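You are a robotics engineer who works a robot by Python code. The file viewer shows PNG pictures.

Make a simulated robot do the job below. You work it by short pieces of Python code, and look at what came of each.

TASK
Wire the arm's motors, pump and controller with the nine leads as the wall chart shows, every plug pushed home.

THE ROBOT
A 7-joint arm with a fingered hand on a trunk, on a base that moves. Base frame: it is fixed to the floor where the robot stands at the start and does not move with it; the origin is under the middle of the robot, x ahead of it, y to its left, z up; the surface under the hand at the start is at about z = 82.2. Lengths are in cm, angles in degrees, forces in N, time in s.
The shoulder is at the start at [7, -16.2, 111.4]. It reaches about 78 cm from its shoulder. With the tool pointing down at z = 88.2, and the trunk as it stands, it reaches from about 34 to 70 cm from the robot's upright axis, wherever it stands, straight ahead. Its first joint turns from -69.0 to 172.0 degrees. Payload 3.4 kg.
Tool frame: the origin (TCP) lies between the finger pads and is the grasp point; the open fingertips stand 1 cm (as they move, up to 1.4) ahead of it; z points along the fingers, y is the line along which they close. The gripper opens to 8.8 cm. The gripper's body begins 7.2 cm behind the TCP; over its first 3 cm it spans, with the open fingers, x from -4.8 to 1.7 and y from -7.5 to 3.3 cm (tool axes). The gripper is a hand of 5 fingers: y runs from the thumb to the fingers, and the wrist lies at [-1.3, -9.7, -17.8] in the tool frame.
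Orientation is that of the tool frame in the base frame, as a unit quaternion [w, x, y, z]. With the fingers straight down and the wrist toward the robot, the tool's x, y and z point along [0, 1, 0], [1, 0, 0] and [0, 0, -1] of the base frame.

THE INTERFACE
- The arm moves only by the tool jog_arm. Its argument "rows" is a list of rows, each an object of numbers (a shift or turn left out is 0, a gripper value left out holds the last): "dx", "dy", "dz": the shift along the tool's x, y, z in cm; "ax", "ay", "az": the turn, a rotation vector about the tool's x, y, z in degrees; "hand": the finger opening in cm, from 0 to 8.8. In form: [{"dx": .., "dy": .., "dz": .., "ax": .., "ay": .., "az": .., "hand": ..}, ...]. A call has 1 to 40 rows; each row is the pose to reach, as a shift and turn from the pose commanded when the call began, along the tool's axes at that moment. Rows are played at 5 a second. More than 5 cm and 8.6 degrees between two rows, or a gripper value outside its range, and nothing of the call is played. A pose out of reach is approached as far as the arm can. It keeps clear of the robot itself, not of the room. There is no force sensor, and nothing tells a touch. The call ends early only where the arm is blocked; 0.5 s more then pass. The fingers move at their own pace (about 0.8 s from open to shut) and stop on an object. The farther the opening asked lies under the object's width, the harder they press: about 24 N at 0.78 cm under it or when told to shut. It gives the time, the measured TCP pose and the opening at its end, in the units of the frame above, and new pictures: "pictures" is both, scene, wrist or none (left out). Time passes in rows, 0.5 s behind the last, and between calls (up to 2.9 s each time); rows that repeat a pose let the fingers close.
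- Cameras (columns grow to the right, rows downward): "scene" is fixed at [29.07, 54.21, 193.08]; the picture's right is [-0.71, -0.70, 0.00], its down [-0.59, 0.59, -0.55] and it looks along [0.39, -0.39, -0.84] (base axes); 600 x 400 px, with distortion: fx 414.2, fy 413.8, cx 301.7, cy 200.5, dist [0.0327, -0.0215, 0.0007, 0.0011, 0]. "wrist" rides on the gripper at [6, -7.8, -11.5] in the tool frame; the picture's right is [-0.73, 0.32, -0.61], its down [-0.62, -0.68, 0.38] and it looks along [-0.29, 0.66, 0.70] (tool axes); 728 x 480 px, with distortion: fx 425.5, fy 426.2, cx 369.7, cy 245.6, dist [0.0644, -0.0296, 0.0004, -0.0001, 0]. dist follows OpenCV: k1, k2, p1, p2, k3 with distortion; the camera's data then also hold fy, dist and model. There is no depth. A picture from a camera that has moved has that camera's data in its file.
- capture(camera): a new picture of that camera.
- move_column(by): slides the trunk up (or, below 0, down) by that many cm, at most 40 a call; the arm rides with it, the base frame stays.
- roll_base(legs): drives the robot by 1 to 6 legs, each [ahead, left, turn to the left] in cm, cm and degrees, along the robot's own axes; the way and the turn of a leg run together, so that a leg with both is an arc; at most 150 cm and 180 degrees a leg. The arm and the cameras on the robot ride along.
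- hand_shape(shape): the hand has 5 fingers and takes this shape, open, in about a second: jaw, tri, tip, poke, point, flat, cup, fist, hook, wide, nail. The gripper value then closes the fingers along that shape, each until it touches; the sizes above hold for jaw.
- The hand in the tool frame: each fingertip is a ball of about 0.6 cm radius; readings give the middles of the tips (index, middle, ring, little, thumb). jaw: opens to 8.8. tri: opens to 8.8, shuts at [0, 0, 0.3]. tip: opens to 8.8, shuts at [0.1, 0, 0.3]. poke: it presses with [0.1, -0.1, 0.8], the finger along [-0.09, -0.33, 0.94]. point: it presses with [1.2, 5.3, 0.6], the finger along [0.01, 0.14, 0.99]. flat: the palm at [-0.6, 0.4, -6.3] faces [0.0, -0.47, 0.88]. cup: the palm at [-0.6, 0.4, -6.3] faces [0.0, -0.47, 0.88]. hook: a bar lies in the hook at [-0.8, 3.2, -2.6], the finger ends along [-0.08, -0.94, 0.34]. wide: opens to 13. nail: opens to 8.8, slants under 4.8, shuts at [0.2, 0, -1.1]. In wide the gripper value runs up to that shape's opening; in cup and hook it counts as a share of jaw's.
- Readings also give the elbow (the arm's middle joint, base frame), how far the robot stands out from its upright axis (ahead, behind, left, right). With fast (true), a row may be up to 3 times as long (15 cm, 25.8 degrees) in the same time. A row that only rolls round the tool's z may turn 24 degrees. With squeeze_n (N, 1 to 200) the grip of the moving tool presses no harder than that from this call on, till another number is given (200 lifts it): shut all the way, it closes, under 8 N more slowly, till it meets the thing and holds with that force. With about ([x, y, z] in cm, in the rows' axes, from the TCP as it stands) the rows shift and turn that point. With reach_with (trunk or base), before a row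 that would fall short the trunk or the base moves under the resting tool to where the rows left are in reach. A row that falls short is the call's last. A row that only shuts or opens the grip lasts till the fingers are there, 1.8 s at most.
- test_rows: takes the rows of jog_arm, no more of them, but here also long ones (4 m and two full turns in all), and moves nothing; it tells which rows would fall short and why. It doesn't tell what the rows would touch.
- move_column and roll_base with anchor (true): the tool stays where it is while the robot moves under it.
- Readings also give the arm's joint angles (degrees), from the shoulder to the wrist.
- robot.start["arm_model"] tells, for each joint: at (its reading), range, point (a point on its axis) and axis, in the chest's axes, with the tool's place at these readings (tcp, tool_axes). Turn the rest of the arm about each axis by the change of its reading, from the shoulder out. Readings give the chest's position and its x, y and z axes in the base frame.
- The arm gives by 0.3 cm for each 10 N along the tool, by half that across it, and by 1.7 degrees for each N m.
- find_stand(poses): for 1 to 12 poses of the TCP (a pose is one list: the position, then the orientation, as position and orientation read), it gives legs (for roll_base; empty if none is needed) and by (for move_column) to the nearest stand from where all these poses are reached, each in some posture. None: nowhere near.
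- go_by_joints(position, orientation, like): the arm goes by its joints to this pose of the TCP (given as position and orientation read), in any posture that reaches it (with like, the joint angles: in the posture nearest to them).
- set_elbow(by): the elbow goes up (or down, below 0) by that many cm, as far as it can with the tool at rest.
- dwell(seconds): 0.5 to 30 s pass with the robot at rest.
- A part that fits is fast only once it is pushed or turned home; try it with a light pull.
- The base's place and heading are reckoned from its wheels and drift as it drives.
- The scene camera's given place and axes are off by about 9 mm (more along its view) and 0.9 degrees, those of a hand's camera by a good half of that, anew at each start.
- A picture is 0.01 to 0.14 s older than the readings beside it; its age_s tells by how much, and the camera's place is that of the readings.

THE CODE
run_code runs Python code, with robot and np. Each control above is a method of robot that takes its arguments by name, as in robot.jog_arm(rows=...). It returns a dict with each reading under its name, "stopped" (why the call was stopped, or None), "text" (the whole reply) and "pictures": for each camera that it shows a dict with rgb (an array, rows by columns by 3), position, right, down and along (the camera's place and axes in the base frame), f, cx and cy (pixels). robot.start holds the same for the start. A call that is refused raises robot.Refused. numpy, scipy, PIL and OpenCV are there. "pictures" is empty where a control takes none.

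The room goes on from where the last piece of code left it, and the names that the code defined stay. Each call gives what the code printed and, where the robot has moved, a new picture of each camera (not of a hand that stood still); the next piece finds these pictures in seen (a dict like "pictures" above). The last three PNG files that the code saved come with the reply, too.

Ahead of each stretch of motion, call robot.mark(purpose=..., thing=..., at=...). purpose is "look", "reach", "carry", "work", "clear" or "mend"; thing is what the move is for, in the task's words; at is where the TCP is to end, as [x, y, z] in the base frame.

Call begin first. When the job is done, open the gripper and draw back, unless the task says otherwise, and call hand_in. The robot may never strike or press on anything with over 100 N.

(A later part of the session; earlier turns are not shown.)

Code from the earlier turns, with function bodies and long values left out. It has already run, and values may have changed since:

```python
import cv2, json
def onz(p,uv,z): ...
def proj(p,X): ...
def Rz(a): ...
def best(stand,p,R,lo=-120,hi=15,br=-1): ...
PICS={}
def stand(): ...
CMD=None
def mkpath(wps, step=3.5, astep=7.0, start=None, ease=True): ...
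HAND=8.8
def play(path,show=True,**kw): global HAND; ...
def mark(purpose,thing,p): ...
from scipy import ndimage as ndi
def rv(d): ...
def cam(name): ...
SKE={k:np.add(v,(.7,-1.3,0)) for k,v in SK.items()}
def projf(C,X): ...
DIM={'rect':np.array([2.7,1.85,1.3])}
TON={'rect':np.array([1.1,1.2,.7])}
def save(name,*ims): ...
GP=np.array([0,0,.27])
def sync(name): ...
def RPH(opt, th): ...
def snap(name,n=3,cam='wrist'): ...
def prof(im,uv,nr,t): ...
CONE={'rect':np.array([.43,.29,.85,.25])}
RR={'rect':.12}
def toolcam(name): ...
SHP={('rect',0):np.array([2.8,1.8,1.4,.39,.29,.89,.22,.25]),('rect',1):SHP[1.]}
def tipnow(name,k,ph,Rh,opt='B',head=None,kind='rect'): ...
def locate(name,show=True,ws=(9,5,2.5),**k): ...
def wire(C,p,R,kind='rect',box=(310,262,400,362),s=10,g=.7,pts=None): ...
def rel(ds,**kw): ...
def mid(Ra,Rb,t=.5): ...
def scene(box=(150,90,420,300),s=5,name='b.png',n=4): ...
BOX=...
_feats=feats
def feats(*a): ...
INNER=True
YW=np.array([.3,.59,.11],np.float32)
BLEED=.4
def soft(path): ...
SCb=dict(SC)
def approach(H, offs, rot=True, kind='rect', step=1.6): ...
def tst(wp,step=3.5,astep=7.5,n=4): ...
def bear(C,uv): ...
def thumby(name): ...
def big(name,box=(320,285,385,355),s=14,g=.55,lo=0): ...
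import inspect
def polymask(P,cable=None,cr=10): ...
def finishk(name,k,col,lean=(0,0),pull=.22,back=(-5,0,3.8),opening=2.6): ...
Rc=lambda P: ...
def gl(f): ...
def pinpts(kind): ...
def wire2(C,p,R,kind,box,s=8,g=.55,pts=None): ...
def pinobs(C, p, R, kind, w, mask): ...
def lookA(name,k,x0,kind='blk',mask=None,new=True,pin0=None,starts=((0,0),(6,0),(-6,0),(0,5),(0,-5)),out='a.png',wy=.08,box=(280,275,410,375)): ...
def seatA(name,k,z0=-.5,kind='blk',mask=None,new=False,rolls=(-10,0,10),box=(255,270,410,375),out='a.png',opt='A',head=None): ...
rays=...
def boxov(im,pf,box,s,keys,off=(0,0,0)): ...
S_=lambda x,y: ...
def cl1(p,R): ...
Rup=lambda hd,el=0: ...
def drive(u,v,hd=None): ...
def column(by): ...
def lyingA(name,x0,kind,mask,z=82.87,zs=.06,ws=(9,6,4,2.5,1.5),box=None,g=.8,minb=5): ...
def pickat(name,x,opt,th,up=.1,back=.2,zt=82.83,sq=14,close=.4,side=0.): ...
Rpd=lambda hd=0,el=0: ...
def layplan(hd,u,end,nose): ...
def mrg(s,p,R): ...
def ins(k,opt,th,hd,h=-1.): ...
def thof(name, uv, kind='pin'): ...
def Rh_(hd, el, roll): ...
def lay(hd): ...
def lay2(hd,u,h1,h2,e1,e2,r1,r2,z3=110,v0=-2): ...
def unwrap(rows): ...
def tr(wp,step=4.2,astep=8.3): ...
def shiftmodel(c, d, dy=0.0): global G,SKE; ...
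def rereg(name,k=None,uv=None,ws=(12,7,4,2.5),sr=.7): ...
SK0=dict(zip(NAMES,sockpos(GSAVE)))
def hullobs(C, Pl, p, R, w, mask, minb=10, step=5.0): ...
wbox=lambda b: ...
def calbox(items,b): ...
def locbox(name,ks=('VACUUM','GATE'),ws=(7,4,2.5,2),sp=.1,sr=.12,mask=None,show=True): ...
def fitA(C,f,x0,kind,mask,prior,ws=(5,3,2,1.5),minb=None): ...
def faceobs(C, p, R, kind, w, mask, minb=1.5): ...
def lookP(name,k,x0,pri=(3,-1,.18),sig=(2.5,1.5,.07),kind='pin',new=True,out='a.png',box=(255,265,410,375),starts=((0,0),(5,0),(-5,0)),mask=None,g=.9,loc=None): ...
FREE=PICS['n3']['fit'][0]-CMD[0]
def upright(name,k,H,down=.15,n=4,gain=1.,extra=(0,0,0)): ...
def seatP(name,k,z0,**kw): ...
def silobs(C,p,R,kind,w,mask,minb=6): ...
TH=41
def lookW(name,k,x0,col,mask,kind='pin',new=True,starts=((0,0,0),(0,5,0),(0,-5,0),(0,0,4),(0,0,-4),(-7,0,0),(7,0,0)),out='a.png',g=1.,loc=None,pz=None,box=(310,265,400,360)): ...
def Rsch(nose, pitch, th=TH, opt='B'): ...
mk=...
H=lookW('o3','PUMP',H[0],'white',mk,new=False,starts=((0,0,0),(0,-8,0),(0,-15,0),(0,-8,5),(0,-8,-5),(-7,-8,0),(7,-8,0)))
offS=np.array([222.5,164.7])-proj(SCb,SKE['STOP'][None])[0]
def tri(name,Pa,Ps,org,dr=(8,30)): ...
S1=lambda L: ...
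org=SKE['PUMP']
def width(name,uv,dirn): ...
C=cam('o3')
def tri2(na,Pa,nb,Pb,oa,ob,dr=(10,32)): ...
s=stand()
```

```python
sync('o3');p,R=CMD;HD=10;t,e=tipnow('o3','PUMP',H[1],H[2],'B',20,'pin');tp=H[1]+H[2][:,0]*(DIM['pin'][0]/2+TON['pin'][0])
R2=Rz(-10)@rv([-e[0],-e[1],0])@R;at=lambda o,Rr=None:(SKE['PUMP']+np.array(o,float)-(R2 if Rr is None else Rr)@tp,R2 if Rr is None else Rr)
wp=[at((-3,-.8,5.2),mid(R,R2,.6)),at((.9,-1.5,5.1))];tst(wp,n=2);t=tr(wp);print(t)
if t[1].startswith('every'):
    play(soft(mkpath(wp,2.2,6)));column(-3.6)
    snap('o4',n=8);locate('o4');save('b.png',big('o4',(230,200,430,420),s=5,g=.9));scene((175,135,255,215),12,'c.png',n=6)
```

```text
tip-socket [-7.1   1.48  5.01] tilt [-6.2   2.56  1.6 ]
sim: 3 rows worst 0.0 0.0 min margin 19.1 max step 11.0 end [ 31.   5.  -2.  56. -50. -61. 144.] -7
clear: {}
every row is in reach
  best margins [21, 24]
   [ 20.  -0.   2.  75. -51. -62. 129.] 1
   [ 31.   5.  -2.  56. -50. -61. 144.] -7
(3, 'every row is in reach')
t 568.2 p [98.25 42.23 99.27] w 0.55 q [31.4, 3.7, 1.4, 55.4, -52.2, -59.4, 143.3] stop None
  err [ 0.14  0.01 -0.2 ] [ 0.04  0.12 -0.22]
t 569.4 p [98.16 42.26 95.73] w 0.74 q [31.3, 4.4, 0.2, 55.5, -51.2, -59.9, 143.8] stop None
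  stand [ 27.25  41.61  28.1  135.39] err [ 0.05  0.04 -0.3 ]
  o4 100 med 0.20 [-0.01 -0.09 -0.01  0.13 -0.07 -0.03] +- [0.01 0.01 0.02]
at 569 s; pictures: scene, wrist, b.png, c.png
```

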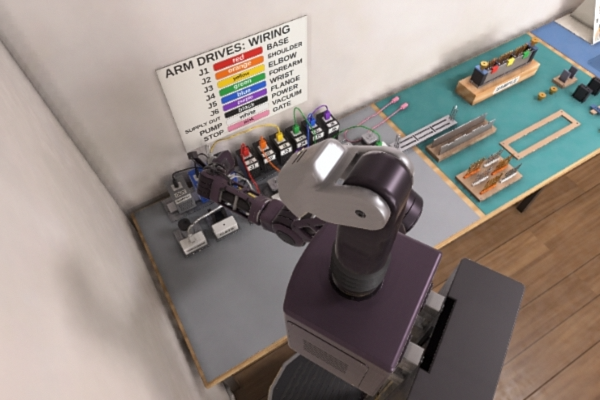

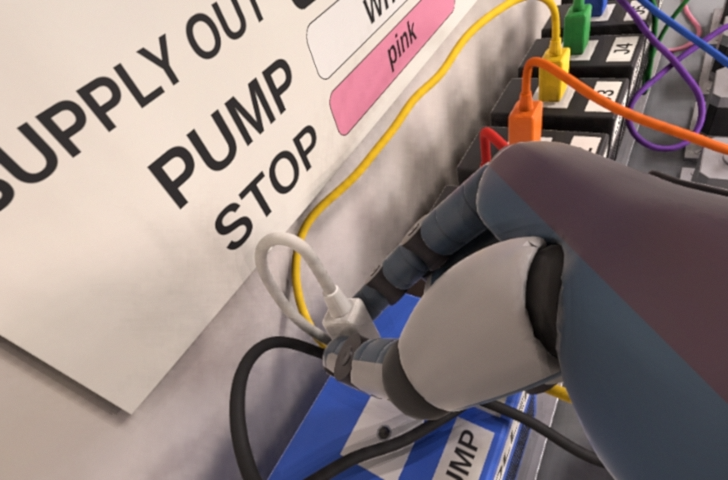

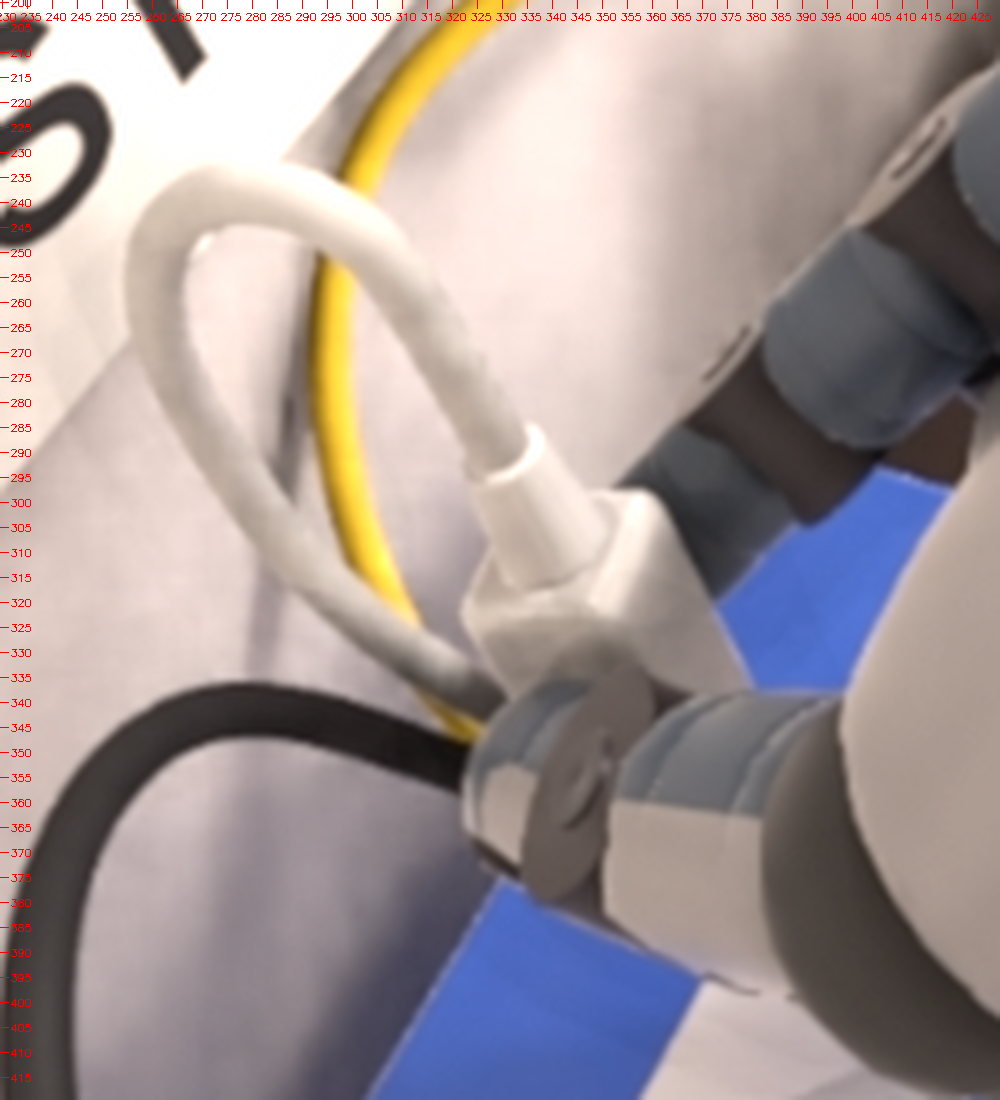

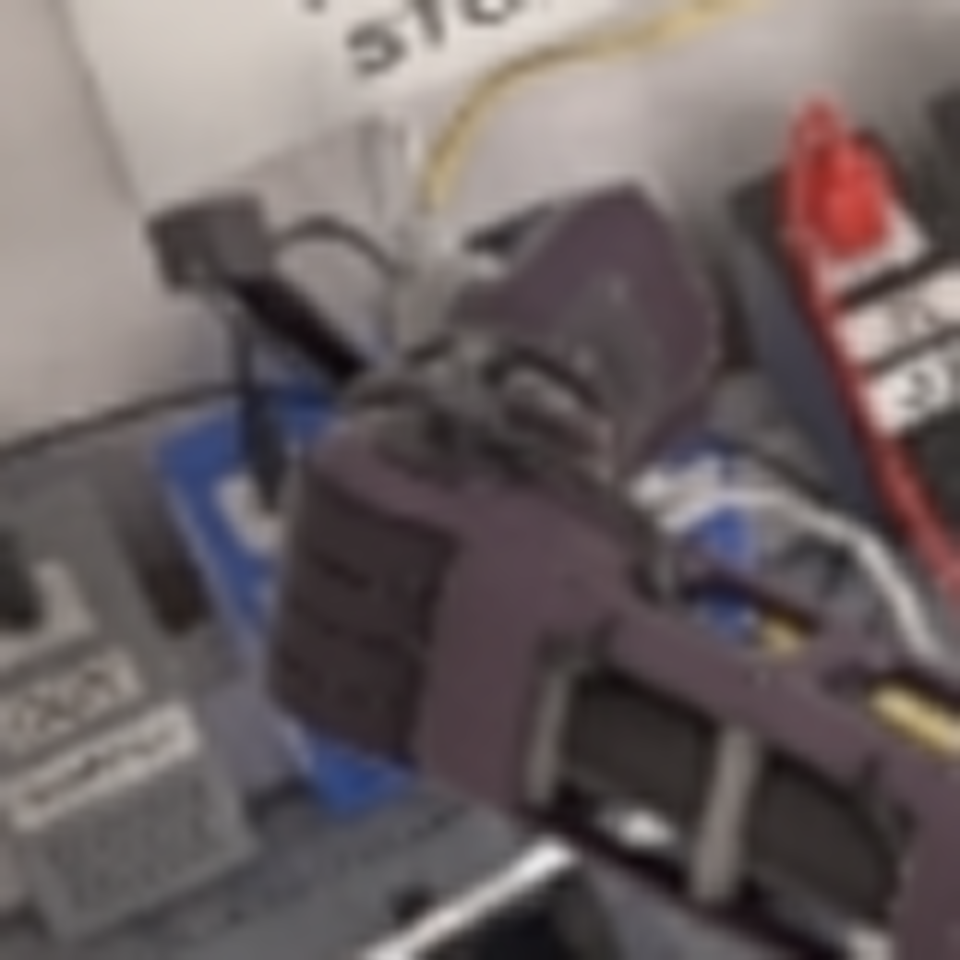

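```python
mk=polymask([(318,372),(322,350),(330,339),(342,333),(356,330),(368,335),(398,335),(412,295),(460,250),(460,420),(312,420)])
H=lookW('o4','PUMP',H[0],'white',mk,new=False,starts=((0,0,0),(0,-4,0),(0,4,0),(0,0,4),(0,0,-4),(-5,0,0),(5,0,0)))
C=cam('o4');print('tip px',projf(C,(SKE['PUMP']+H[3])[None]))
def bywidth(name,uv,dn,org,D=.425,half=10):
    C=cam(name);n=np.array([-dn[1],dn[0]],float);n/=np.linalg.norm(n);t=np.arange(-half,half+.01,.25);pr=prof(PICS[name]['rgb'].astype(np.float32),np.array([uv],float),n[None],t)[0];g=np.linalg.norm(ndi.gaussian_filter1d(pr,2.5,axis=0,order=1),axis=1)
    a=t[t<-2][g[t<-2].argmax()];b=t[t>2][g[t>2].argmax()];w=b-a;uv=np.array(uv)+n*(a+b)/2;d=onz(C,uv,82.3)-C['position'];d/=np.linalg.norm(d);z=425*D/w/(d@C['along']);print('  ',uv.round(),w,round(z,1),(C['position']+d*z-org).round(1))
print('black arch')
for uv,dn in (((238,420),(0,1)),((245,372),(1,-2)),((275,342),(1,0)),((300,345),(1,.3)),((315,350),(1,.35))): bywidth('o4',uv,dn,SKE['PUMP'])
print('black front')
for uv,dn in (((335,465),(1,-.7)),((375,451),(1,-.3)),((410,439),(1,-.5)),((432,425),(1,-.6)),((520,417),(1,.5)),((560,440),(1,.7))): bywidth('o4',uv,dn,SKE['PUMP'])
print('white')
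for uv,dn in (((318,268),(1,1.8)),((261,265),(0,1)),((284,305),(1,1.4)),((305,324),(1,.8))): bywidth('o4',uv,dn,SKE['PUMP'])
save('b.png',big('o4',(280,330,620,480),s=4,g=.8))
```

```text
o4 inhand [  0.23  -0.09  -0.03  -0.8  -13.15  -1.48] (99, 0.185) sd [0.04 0.04 0.03 0.95 0.64 0.82] pinch [-0.22  0.09  0.02] tips [0.06 1.04 0.24] [-0.06 -0.99  0.15]
   alt [([-0.8, -13.1, -1.4], (99, 0.19)), ([-0.8, -13.1, -1.5], (99, 0.192)), ([-0.8, -13.1, -1.5], (99, 0.197))]
  tip-socket [ 0.36 -1.31  1.39] tilt [4.88 9.57 1.45]
  tcp [98.15 42.08 95.76] tcp-cmd [ 0.04 -0.13 -0.27] plug [98.39 42.25 95.38]
tip px [[382.65 381.79]]
black arch
   [237. 420.] 16.0 12.7 [1.3 2.7 6.4]
   [243. 371.] 13.0 15.0 [3.3 1.3 5.1]
   [275. 342.] 11.5 16.5 [ 3.7 -0.3  4. ]
   [300. 345.] 10.75 17.5 [ 3.6 -1.   2.8]
   [315. 351.] 10.5 17.9 [ 3.2 -1.2  2.2]
black front
   [336. 467.] 13.0 15.6 [0.1 2.1 2.3]
   [375. 450.] 12.25 16.3 [-0.5  1.   1.4]
   [409. 437.] 11.75 16.9 [-1.2 -0.   0.8]
   [432. 424.] 10.75 18.4 [-1.4 -1.1 -0.6]
   [520. 416.] 10.75 19.0 [-4.3 -3.  -1.2]
   [560. 440.] 11.25 18.9 [-5.7 -2.7 -1.3]
white
   [317. 268.] 12.75 14.3 [ 2.  -2.3  6.5]
   [261. 265.] 11.75 15.9 [ 4.5 -2.   6.2]
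   [286. 304.] 14.25 13.0 [ 1.7 -0.5  7.1]
   [306. 323.] 14.75 12.6 [ 0.9 -0.2  6.9]
at 569 s; pictures: a.png, b.png
```

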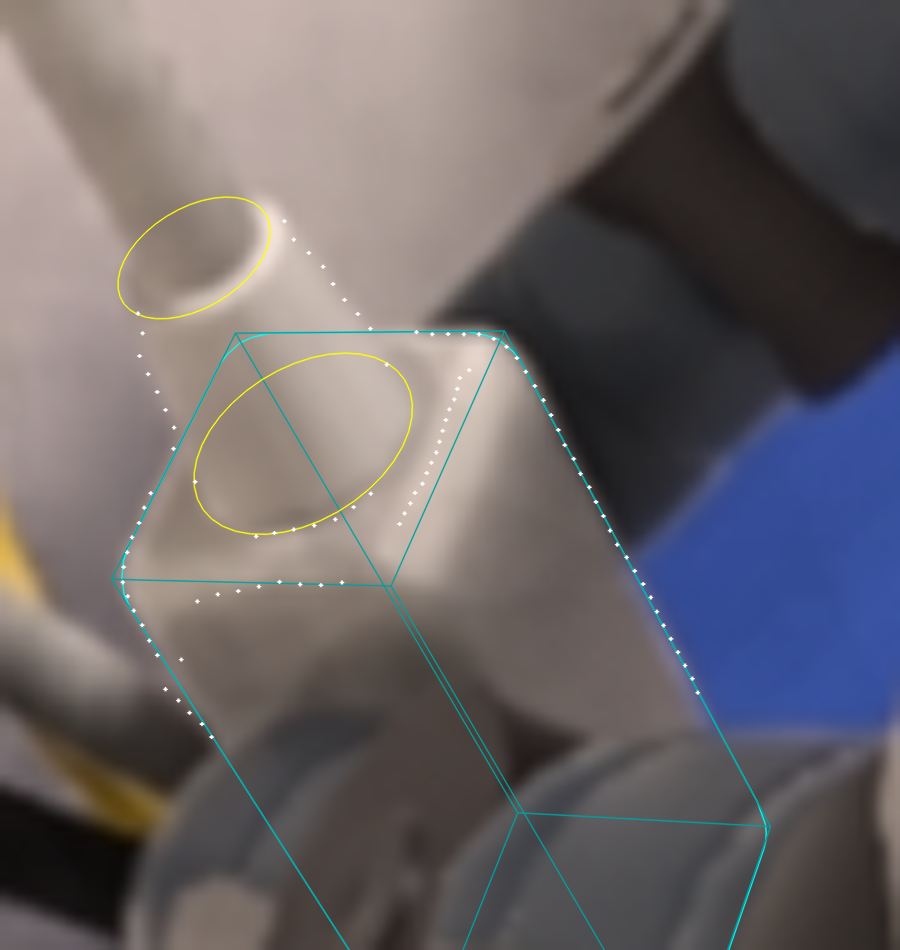

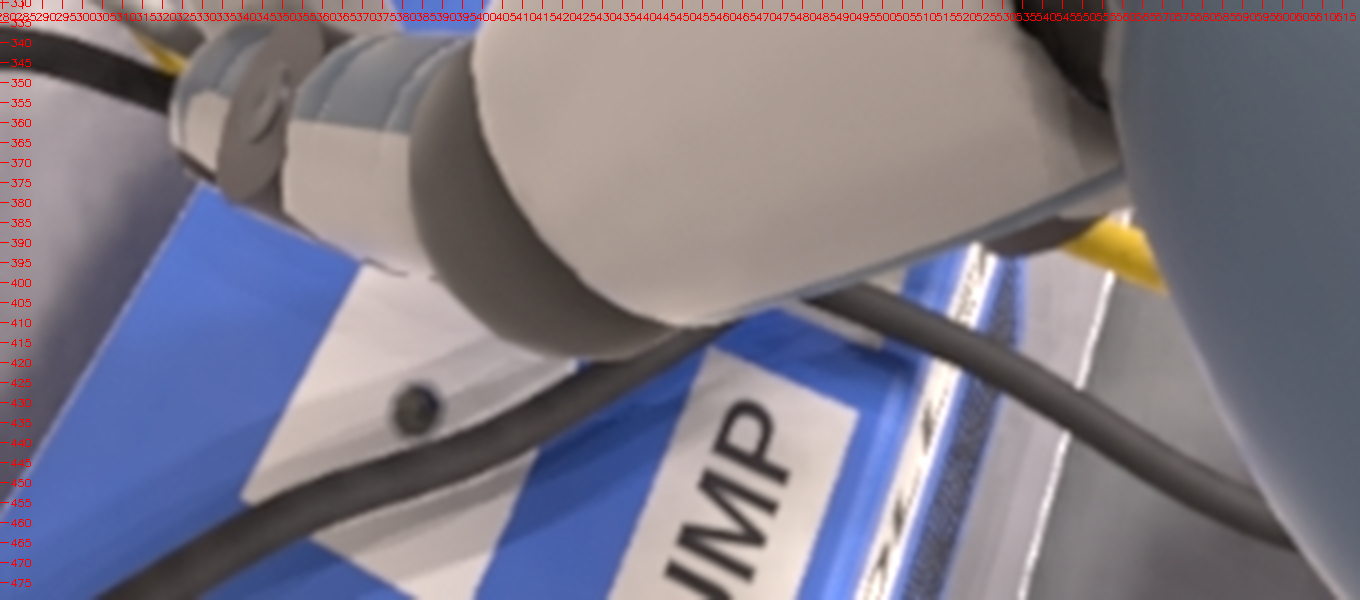

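```python
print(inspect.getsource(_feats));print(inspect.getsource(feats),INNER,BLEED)
save('a.png',np.hstack([big(n,(312,272,392,352),s=8,g=1.3) for n in('o3','o4')]));save('b.png',np.hstack([big('l4',(385,155,445,205),s=11,g=.6),big('l8z',(290,375,350,425),s=11,g=.6)]))
```

```text
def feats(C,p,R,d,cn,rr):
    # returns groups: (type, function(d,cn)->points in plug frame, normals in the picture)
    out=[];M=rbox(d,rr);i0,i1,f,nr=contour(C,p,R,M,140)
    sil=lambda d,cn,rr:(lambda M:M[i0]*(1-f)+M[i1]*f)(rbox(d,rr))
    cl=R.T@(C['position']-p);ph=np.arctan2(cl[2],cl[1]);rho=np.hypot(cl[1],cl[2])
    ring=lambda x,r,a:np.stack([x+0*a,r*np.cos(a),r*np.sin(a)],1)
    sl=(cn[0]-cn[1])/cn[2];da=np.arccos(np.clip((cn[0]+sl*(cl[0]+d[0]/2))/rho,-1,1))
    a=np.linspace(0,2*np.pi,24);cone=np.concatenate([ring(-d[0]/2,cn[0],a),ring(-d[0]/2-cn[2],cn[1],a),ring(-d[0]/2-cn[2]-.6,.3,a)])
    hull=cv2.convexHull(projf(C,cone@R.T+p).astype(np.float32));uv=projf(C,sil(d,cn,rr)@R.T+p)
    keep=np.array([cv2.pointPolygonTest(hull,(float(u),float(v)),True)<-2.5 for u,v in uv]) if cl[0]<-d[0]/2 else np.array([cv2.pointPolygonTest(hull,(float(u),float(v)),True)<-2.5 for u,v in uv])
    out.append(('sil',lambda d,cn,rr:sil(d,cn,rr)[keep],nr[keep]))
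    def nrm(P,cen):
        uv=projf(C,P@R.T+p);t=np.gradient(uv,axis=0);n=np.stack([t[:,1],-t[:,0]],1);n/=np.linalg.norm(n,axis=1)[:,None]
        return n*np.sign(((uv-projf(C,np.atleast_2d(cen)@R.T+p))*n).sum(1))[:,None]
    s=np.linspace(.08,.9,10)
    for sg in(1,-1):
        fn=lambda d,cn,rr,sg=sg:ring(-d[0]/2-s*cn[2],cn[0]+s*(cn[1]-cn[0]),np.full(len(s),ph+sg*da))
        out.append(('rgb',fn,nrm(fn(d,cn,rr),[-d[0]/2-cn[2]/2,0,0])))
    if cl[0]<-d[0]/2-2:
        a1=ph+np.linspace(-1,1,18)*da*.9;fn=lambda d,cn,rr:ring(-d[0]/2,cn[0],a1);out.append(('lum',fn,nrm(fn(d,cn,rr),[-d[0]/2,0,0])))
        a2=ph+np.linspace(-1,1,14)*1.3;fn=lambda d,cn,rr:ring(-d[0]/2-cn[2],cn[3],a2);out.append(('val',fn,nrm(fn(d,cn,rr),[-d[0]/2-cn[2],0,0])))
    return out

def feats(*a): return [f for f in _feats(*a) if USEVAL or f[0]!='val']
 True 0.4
at 569 s; pictures: a.png, b.png
```

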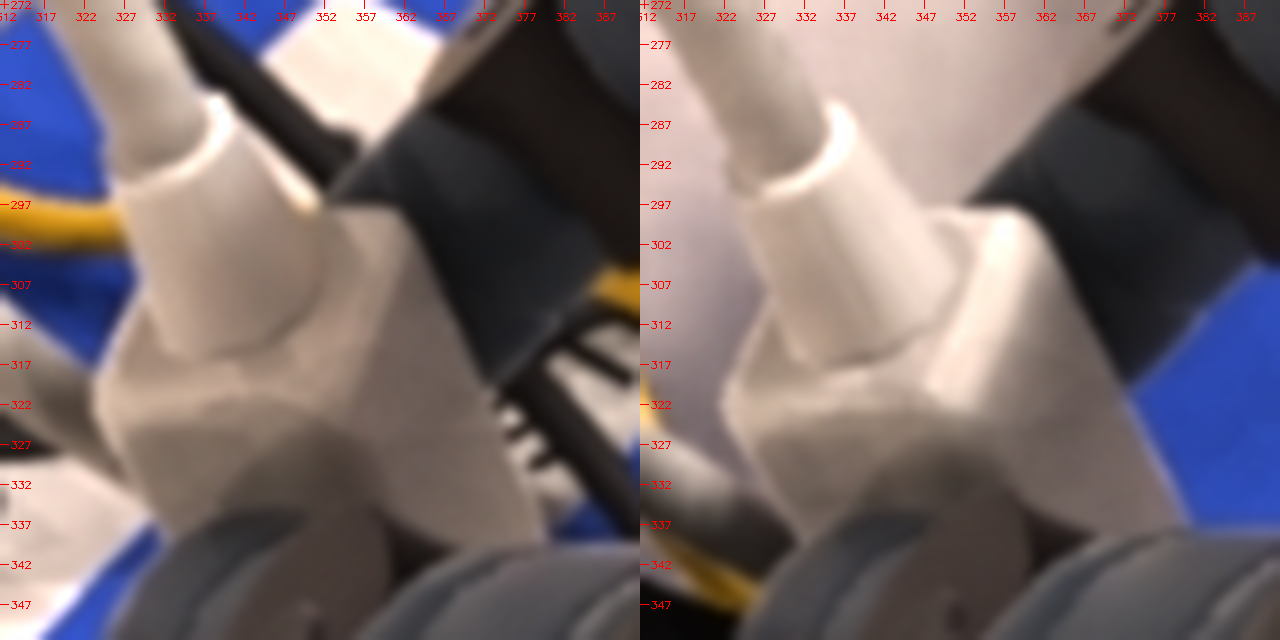

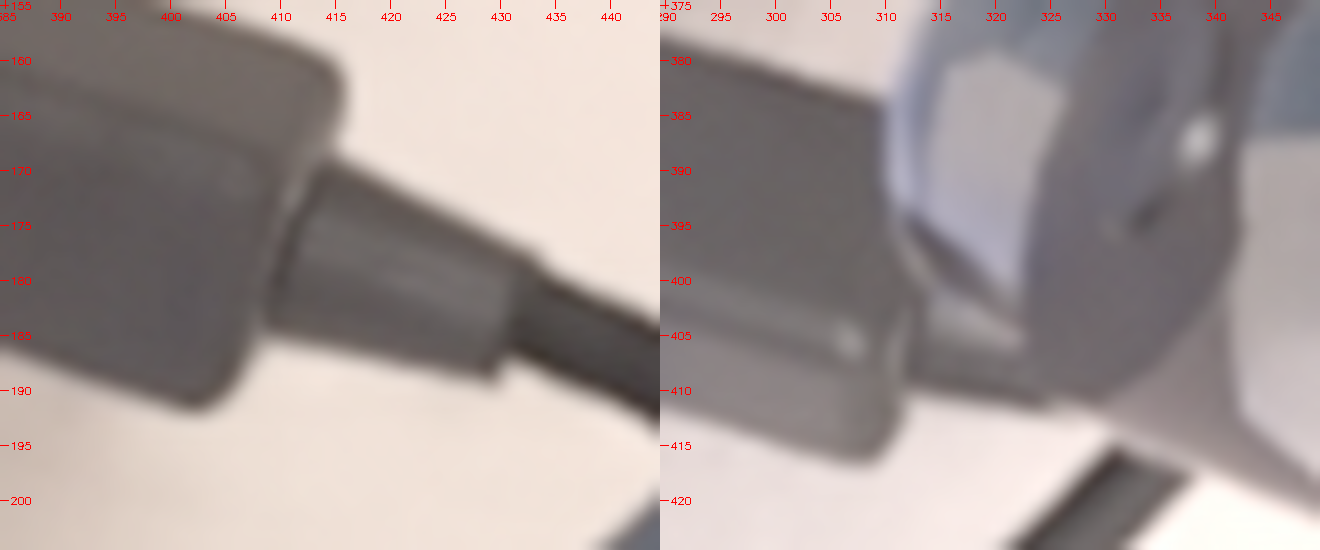

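```python
import inspect
save('a.png',PICS['o4']['rgb'])
save('b.png',big('o4',box=(300,255,420,365),s=8,g=.8))
C=toolcam('o4')
save('c.png',wire(C,H[1],H[2],'pin',g=.8,box=(300,255,420,365),s=8))
print(H[0],H[3],H[4],SKE['PUMP'],FREE,HAND)
```

```text
[  0.23  -0.09  -0.03  -0.8  -13.15  -1.48] [ 0.36 -1.31  1.39] [4.88 9.57 1.45] [97.57 43.8  91.25] [ 0.   -0.23 -0.2 ] 0.4
at 569 s; pictures: a.png, b.png, c.png
```

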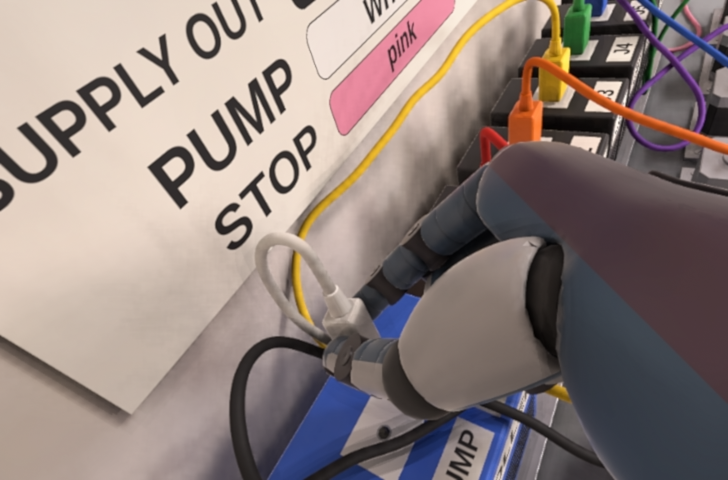

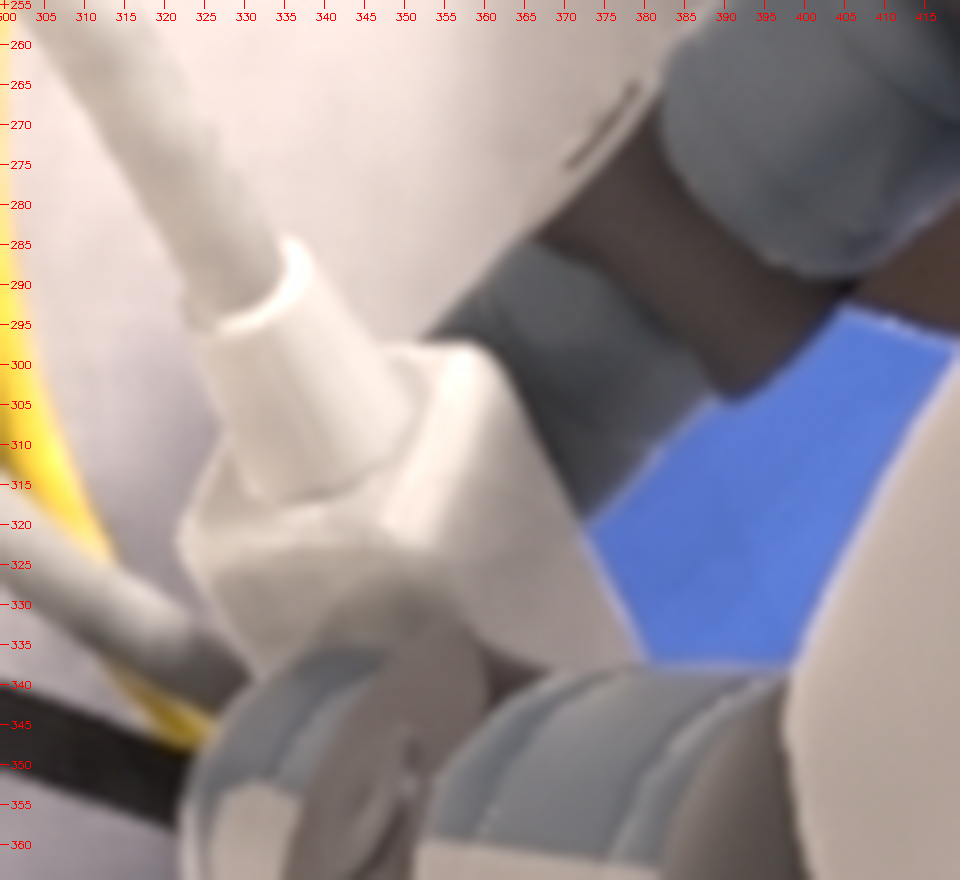

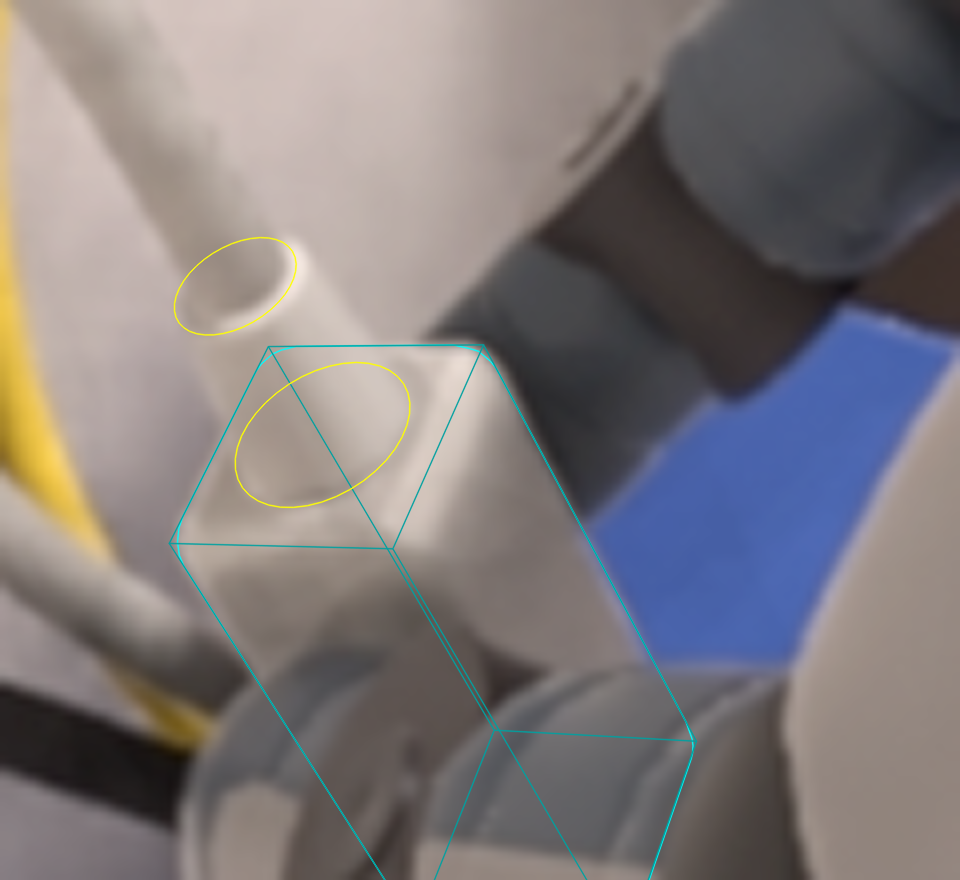

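```python
C=cam('o4')
a=np.linspace(0,2*np.pi,40);ring=SKE['PUMP']+.22*np.stack([np.cos(a),np.sin(a),0*a],1)
box=(330,380,450,470);s=8
o=big('o4',box=box,s=s,g=.9)
for uv in projf(C,ring): cv2.circle(o,tuple(((uv-box[:2]+.5)*s).round().astype(int)),1,(255,255,0),-1)
save('a.png',o)
p,R=PICS['o4']['fit'];print(p,CMD[0]);print(PICS['o4']['tips']@R.T+p)
print(BOX.keys() if isinstance(BOX,dict) else BOX)
print({k:v for k,v in SKE.items()})
```

```text
[98.15 42.08 95.76] [98.12 42.21 96.03]
[[98.56 41.11 95.58]
 [93.93 41.35 98.09]
 [92.58 41.29 97.34]
 [91.66 41.32 96.71]
 [98.06 43.08 95.71]]
dict_keys(['table', 'wall', 'lwall', 'boxes', 'motors', 'drives', 'comb', 'tray', 'sample', 'sample2', 'knob', 'railb', 'pinsL', 'pinsR'])
{'VACUUM': array([82.15, 58.21, 85.66]), 'GATE': array([81.88, 48.21, 85.66]), 'ELBOW': array([81.59, 37.21, 85.66]), 'BASE': array([81.35, 28.22, 85.66]), 'WRIST': array([81.12, 19.22, 85.66]), 'SHOULDER': array([80.88, 10.23, 85.66]), 'FLANGE': array([80.64,  1.24, 85.66]), 'FOREARM': array([80.4 , -7.75, 85.66]), 'OUT': array([97.86, 54.8 , 91.25]), 'POWER': array([97.67, 47.8 , 91.25]), 'PUMP': array([97.57, 43.8 , 91.25]), 'STOP': array([97.46, 39.8 , 91.25]), 'J1': array([97.25, 31.8 , 91.25]), 'J2': array([97.09, 25.8 , 91.25]), 'J3': array([96.93, 19.81, 91.25]), 'J4': array([96.78, 13.81, 91.25]), 'J5': array([96.62,  7.82, 91.25]), 'J6': array([96.46,  1.82, 91.25])}
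at 569 s; pictures: a.png
```

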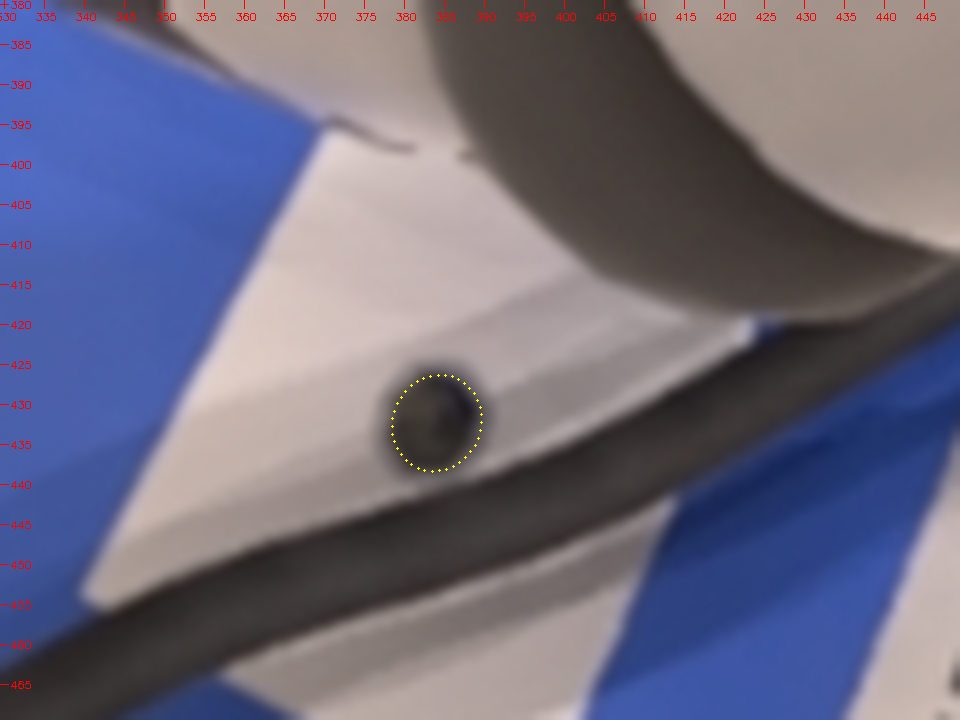

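```python
H2=H[:4]+(np.array([4.,1.5,0]),)
mark('carry','white lead plug to PUMP',SKE['PUMP']+[.3,0,3.5])
r=approach(H2,[(.25,-.3,.9),(0.03,0,.4)],kind='pin',step=.8)
H=lookW('o5','PUMP',H[0],'white',mk)
save('b.png',PICS['o5']['rgb'])
```

```text
t 571.0 p [97.69 43.84 94.87] w 0.76 q [33.2, 2.8, -3.0, 48.4, -58.0, -60.2, 150.7] stop None
  err [-0.02  0.09 -0.19] [ 0.36  0.23 -0.16]
  o5 100 med 0.15 [ 0.   -0.11 -0.01 -0.01 -0.06  0.12] +- [0.01 0.01 0.02]
o5 inhand [  0.24  -0.11  -0.02  -1.93 -13.94   0.92] (99, 0.206) sd [0.04 0.04 0.03 0.93 0.67 0.82] pinch [-0.23  0.11  0.01] tips [0.06 1.04 0.24] [ 0.01 -1.03  0.32]
   alt [([-1.9, -13.9, 0.9], (99, 0.209)), ([-1.9, -14.0, 0.9], (99, 0.216)), ([-1.9, -14.0, 0.9], (99, 0.219))]
  tip-socket [-0.08 -0.07  0.43] tilt [-1.48  8.54  2.27]
  tcp [97.67 43.66 94.84] tcp-cmd [-0.04 -0.09 -0.23] plug [97.9  43.81 94.44]
at 571 s; pictures: scene, wrist, a.png, b.png
```

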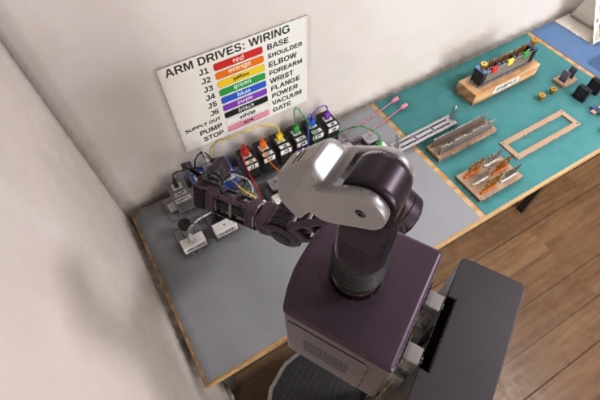

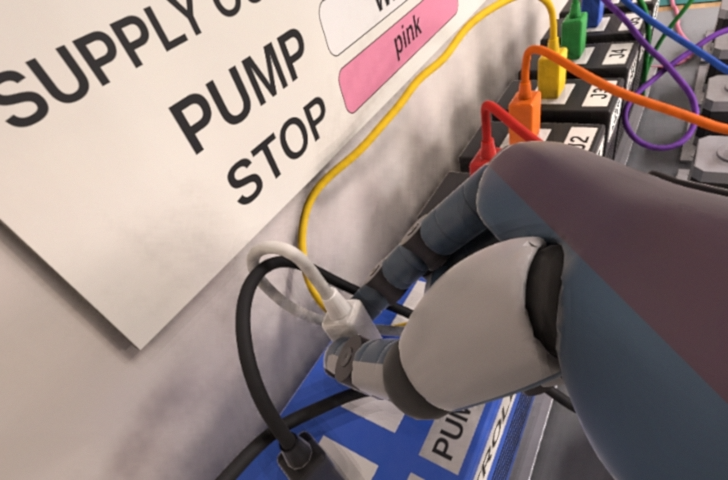

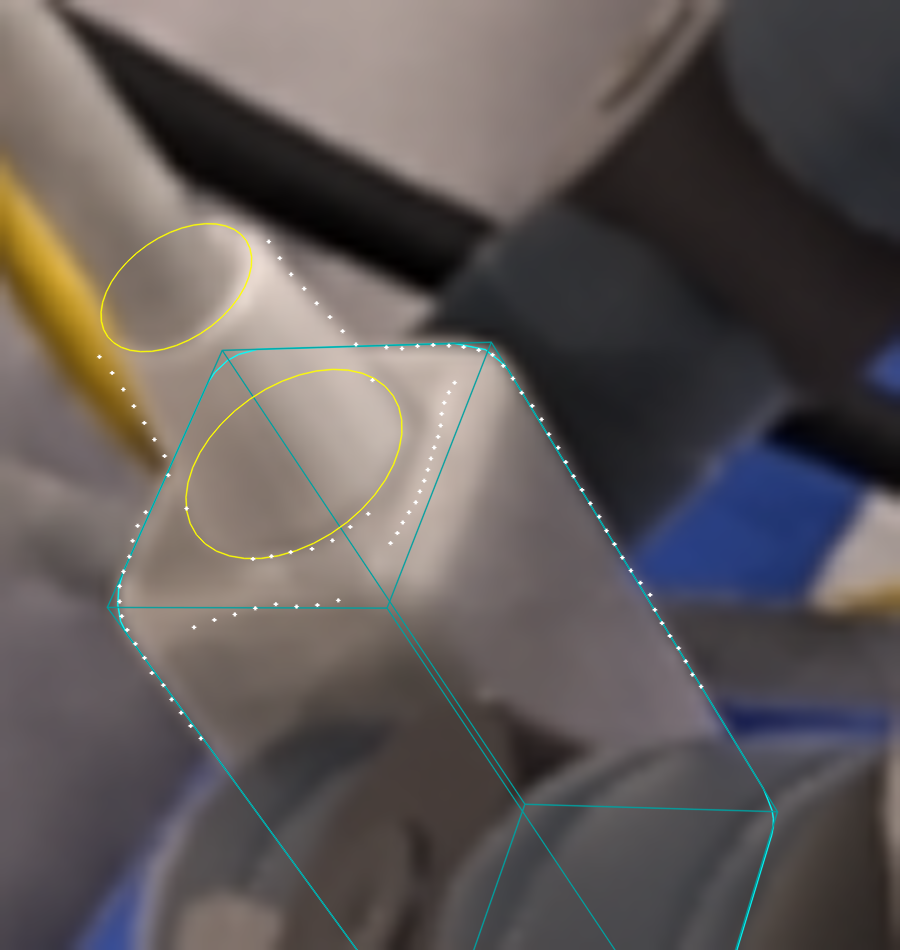

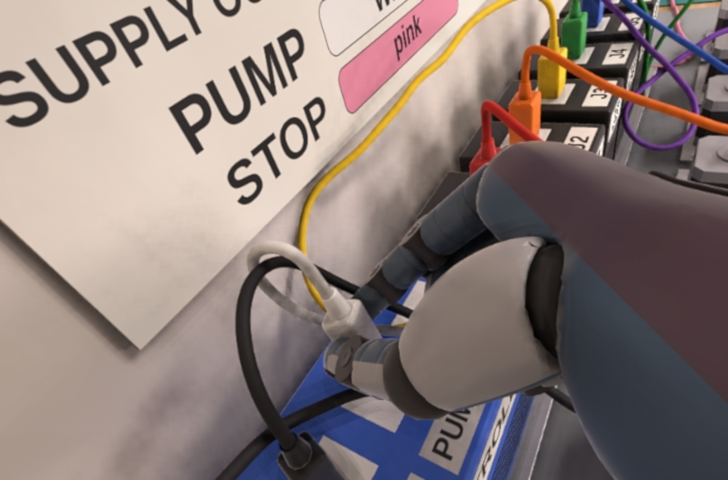

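```python
x4=np.array([0.23,-0.09,-0.03,-0.8,-13.15,-1.48]);Rq=RPH('B',TH)
xa=(x4+H[0])/2;ph,Rh=GP+Rq@xa[:3],Rq@rv(xa[3:6]);t,e=tipnow('o5','PUMP',ph,Rh,'B',HD,'pin')
FREE=PICS['o5']['fit'][0]-CMD[0];print(FREE)
mark('work','white lead plug into PUMP',CMD[0]-[0,0,1.8])
d=np.array([-t[0],-t[1],0])
r=rel([d+[.01,0,-t[2]+.2],d+[0,0,-t[2]+.03],d+[-.02,0,-t[2]-.15],d+[-.04,0,-t[2]-.35]])
H=lookW('o6','PUMP',xa,'white',mk);print('load',PICS['o6']['fit'][0]-CMD[0]-FREE)
```

```text
tip-socket [-0.06 -0.01  0.44] tilt [-0.21  8.37  1.75]
[-0.04 -0.09 -0.23]
t 572.3 p [97.87 43.79 94.28] w 0.76 q [34.3, 3.0, -3.5, 44.9, -59.1, -58.9, 153.4] stop None
  err [0.14 0.03 0.  ] [ 0.24 -0.21 -0.01]
  o6 98 med 0.17 [-0.08 -0.1  -0.02  0.01 -0.06  0.09] +- [0.01 0.01 0.03]
o6 inhand [  0.08  -0.12  -0.08  -2.3  -13.68   3.37] (101, 0.146) sd [0.04 0.03 0.03 0.91 0.65 0.73] pinch [-0.05  0.12  0.04] tips [0.11 0.95 0.36] [ 0.11 -0.98  0.23]
   alt [([-2.3, -13.7, 3.4], (100, 0.152)), ([-2.2, -4.2, 12.2], (111, 0.286)), ([-1.8, -4.9, 11.4], (111, 0.293))]
  tip-socket [ 0.19 -0.18  0.07] tilt [-3.92  7.47  2.51]
  tcp [97.83 43.64 94.31] tcp-cmd [ 0.1  -0.12  0.03] plug [98.12 43.82 94.09]
load [ 0.14 -0.02  0.26]
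at 572 s; pictures: scene, wrist, a.png
```

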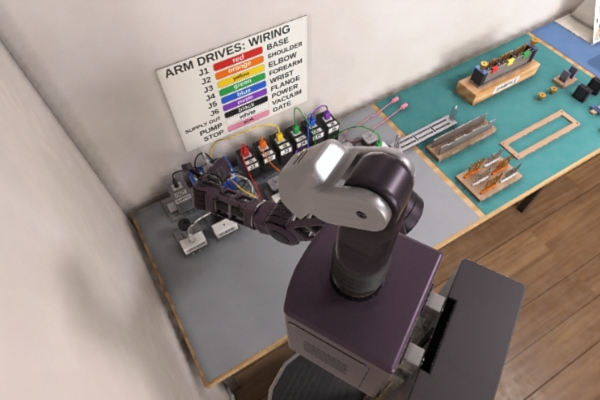

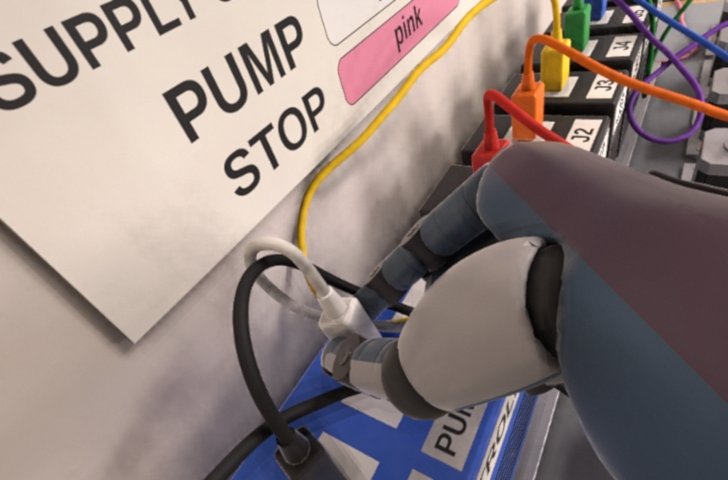

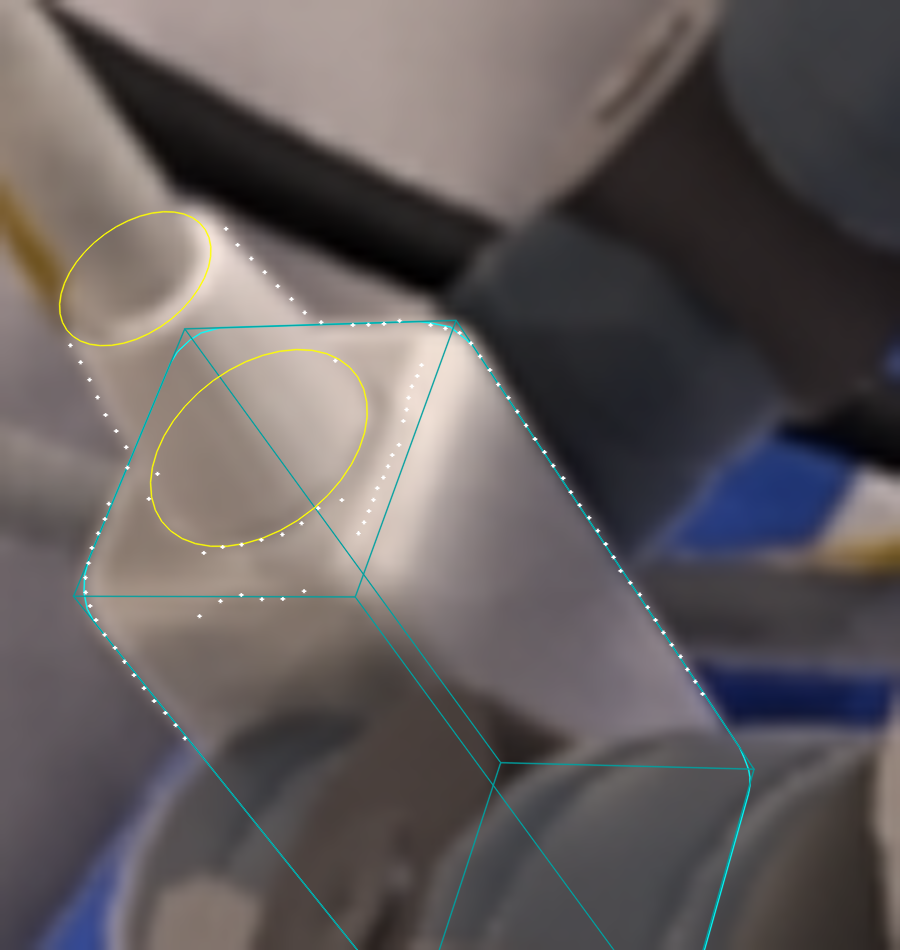

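```python
print(list(PICS.keys())[-70:])
print(SHP)
bx=(310,275,390,345)
save('a.png',np.vstack([np.hstack([big('o4',bx,8,1.0,40),big('o5',bx,8,.8,40)]),np.hstack([big('o6',bx,8,.8,40),big('o3',bx,8,.8,40)])]))
```

```text
['f7z', 'f8', 'y1', 'y1g', 'y2', 'y3', 'y4', 'y5', 'y6', 'y7', 'y7z', 'y8', 'y8g', 'y9', 'y10', 'y11', 'y12', 'y13', 'y14', 'y15', 'y16', 'y16z', 'k0', 'k1', 'k2', 'k2g', 'k2h', 'k3', 'k4', 'k5', 'k6', 'k7', 'k8', 'k9', 'k10', 'k11', 'k12', 'k13', 'k14', 'k14z', 'l1', 'l2', 'l2g', 'l3', 'l4', 'l5', 'l6', 'l7', 'l8', 'l8z', 'm0', 'm1', 'm1g', 'm2', 'm3', 'm4', 'm5', 'n1', 'n2', 'n3', 'n4', 'n5', 'n6', 'n7', 'n8', 'n8z', 'o3', 'o4', 'o5', 'o6']
{('rect', 0): array([2.79, 1.8 , 1.38, 0.36, 0.29, 0.89, 0.22, 0.18]), ('rect', 1): array([2.76, 1.77, 1.37, 0.39, 0.29, 0.89, 0.22, 0.2 ]), ('blk', 0): array([2.79, 1.2 , 1.19, 0.39, 0.26, 0.88, 0.21, 0.2 ]), ('pin', 0): array([2.79, 1.2 , 1.19, 0.39, 0.26, 0.88, 0.21, 0.2 ])}
at 572 s; pictures: a.png
```

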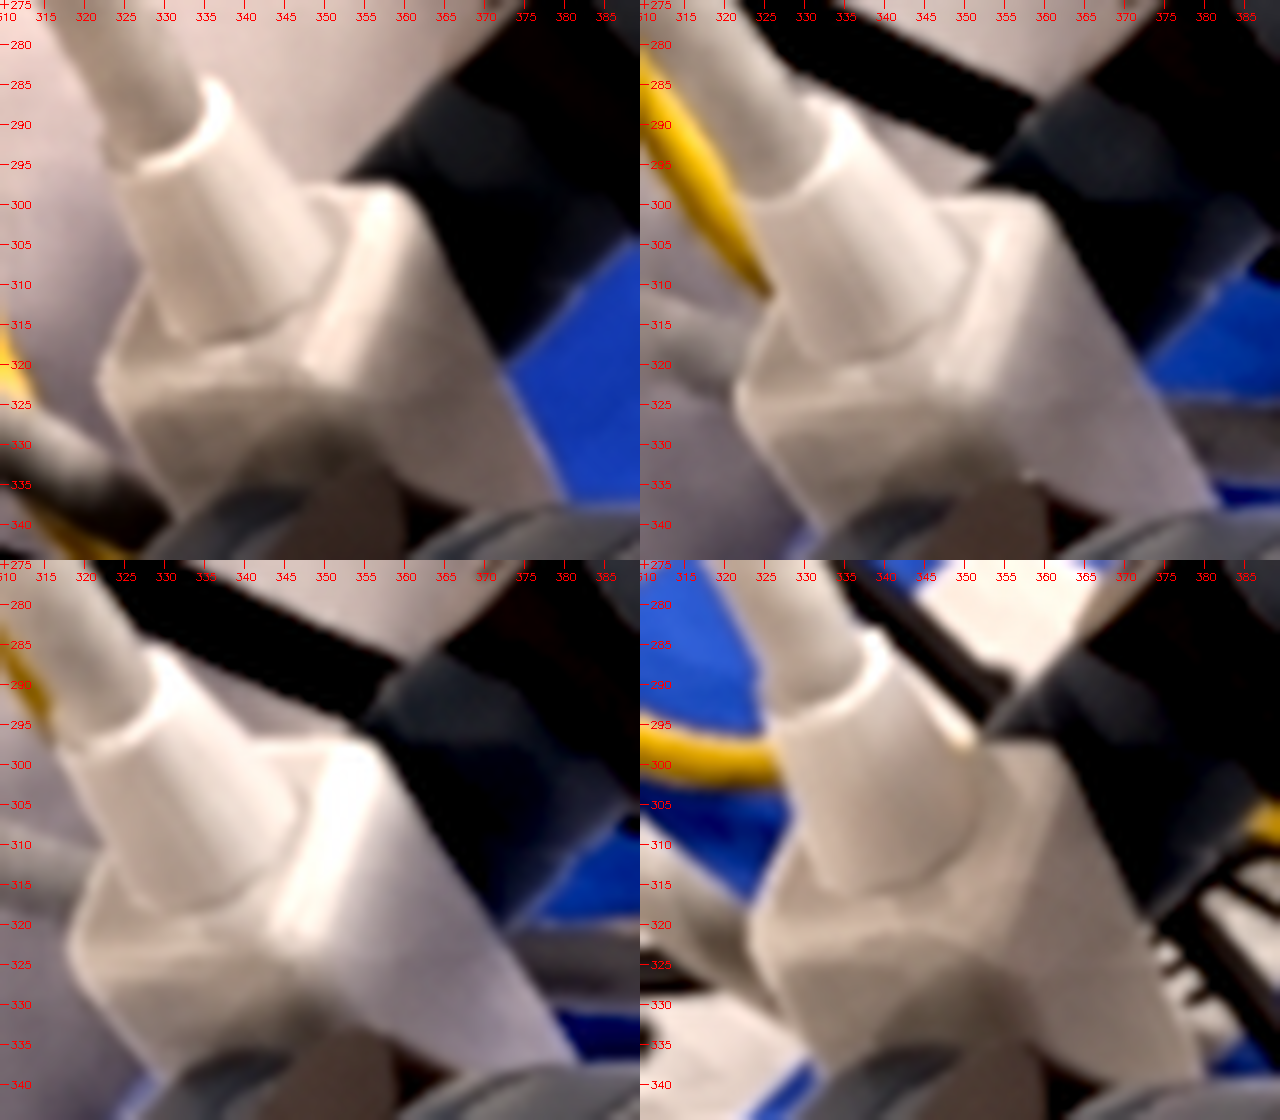

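```python
def sdfplug(P,kind='pin'):
    d=DIM[kind];rr=RR[kind];cn=CONE[kind];q=abs(P)-(d/2-rr);b=np.linalg.norm(q.clip(0),axis=-1)+q.max(-1).clip(None,0)-rr
    s=(-d[0]/2-P[...,0])/cn[2];r=np.hypot(P[...,1],P[...,2]);c=np.maximum((r-(cn[0]+s.clip(0,1)*(.29-cn[0])))*.99,np.maximum((s-1)*cn[2],-s*cn[2]-.2))
    return np.minimum(b,c)
def castplug(C,p,R,uv):
    D=rays(C,uv)@R if 'rays' in globals() else None
    o=R.T@(C['position']-p);t=np.full(len(uv),10.);best=np.full(len(uv),9.);tb=t.copy()
    for i in range(260):
        s=sdfplug(o+D*t[:,None]);b=(s<best)&(best>2e-3);tb[b]=t[b];best[b]=s[b];t+=np.clip(s,0,.04)+1e-3*(s>2e-3)
    return o+D*tb[:,None],best
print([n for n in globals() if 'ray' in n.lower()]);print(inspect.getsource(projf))
```

```text
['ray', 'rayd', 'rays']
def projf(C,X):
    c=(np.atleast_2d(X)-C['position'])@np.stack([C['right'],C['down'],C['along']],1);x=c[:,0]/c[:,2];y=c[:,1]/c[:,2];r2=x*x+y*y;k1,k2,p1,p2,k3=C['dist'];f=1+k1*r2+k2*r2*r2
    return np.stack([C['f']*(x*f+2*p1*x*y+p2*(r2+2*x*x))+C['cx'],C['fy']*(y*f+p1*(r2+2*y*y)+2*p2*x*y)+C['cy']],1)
at 572 s; pictures: none, as the robot has not moved
```

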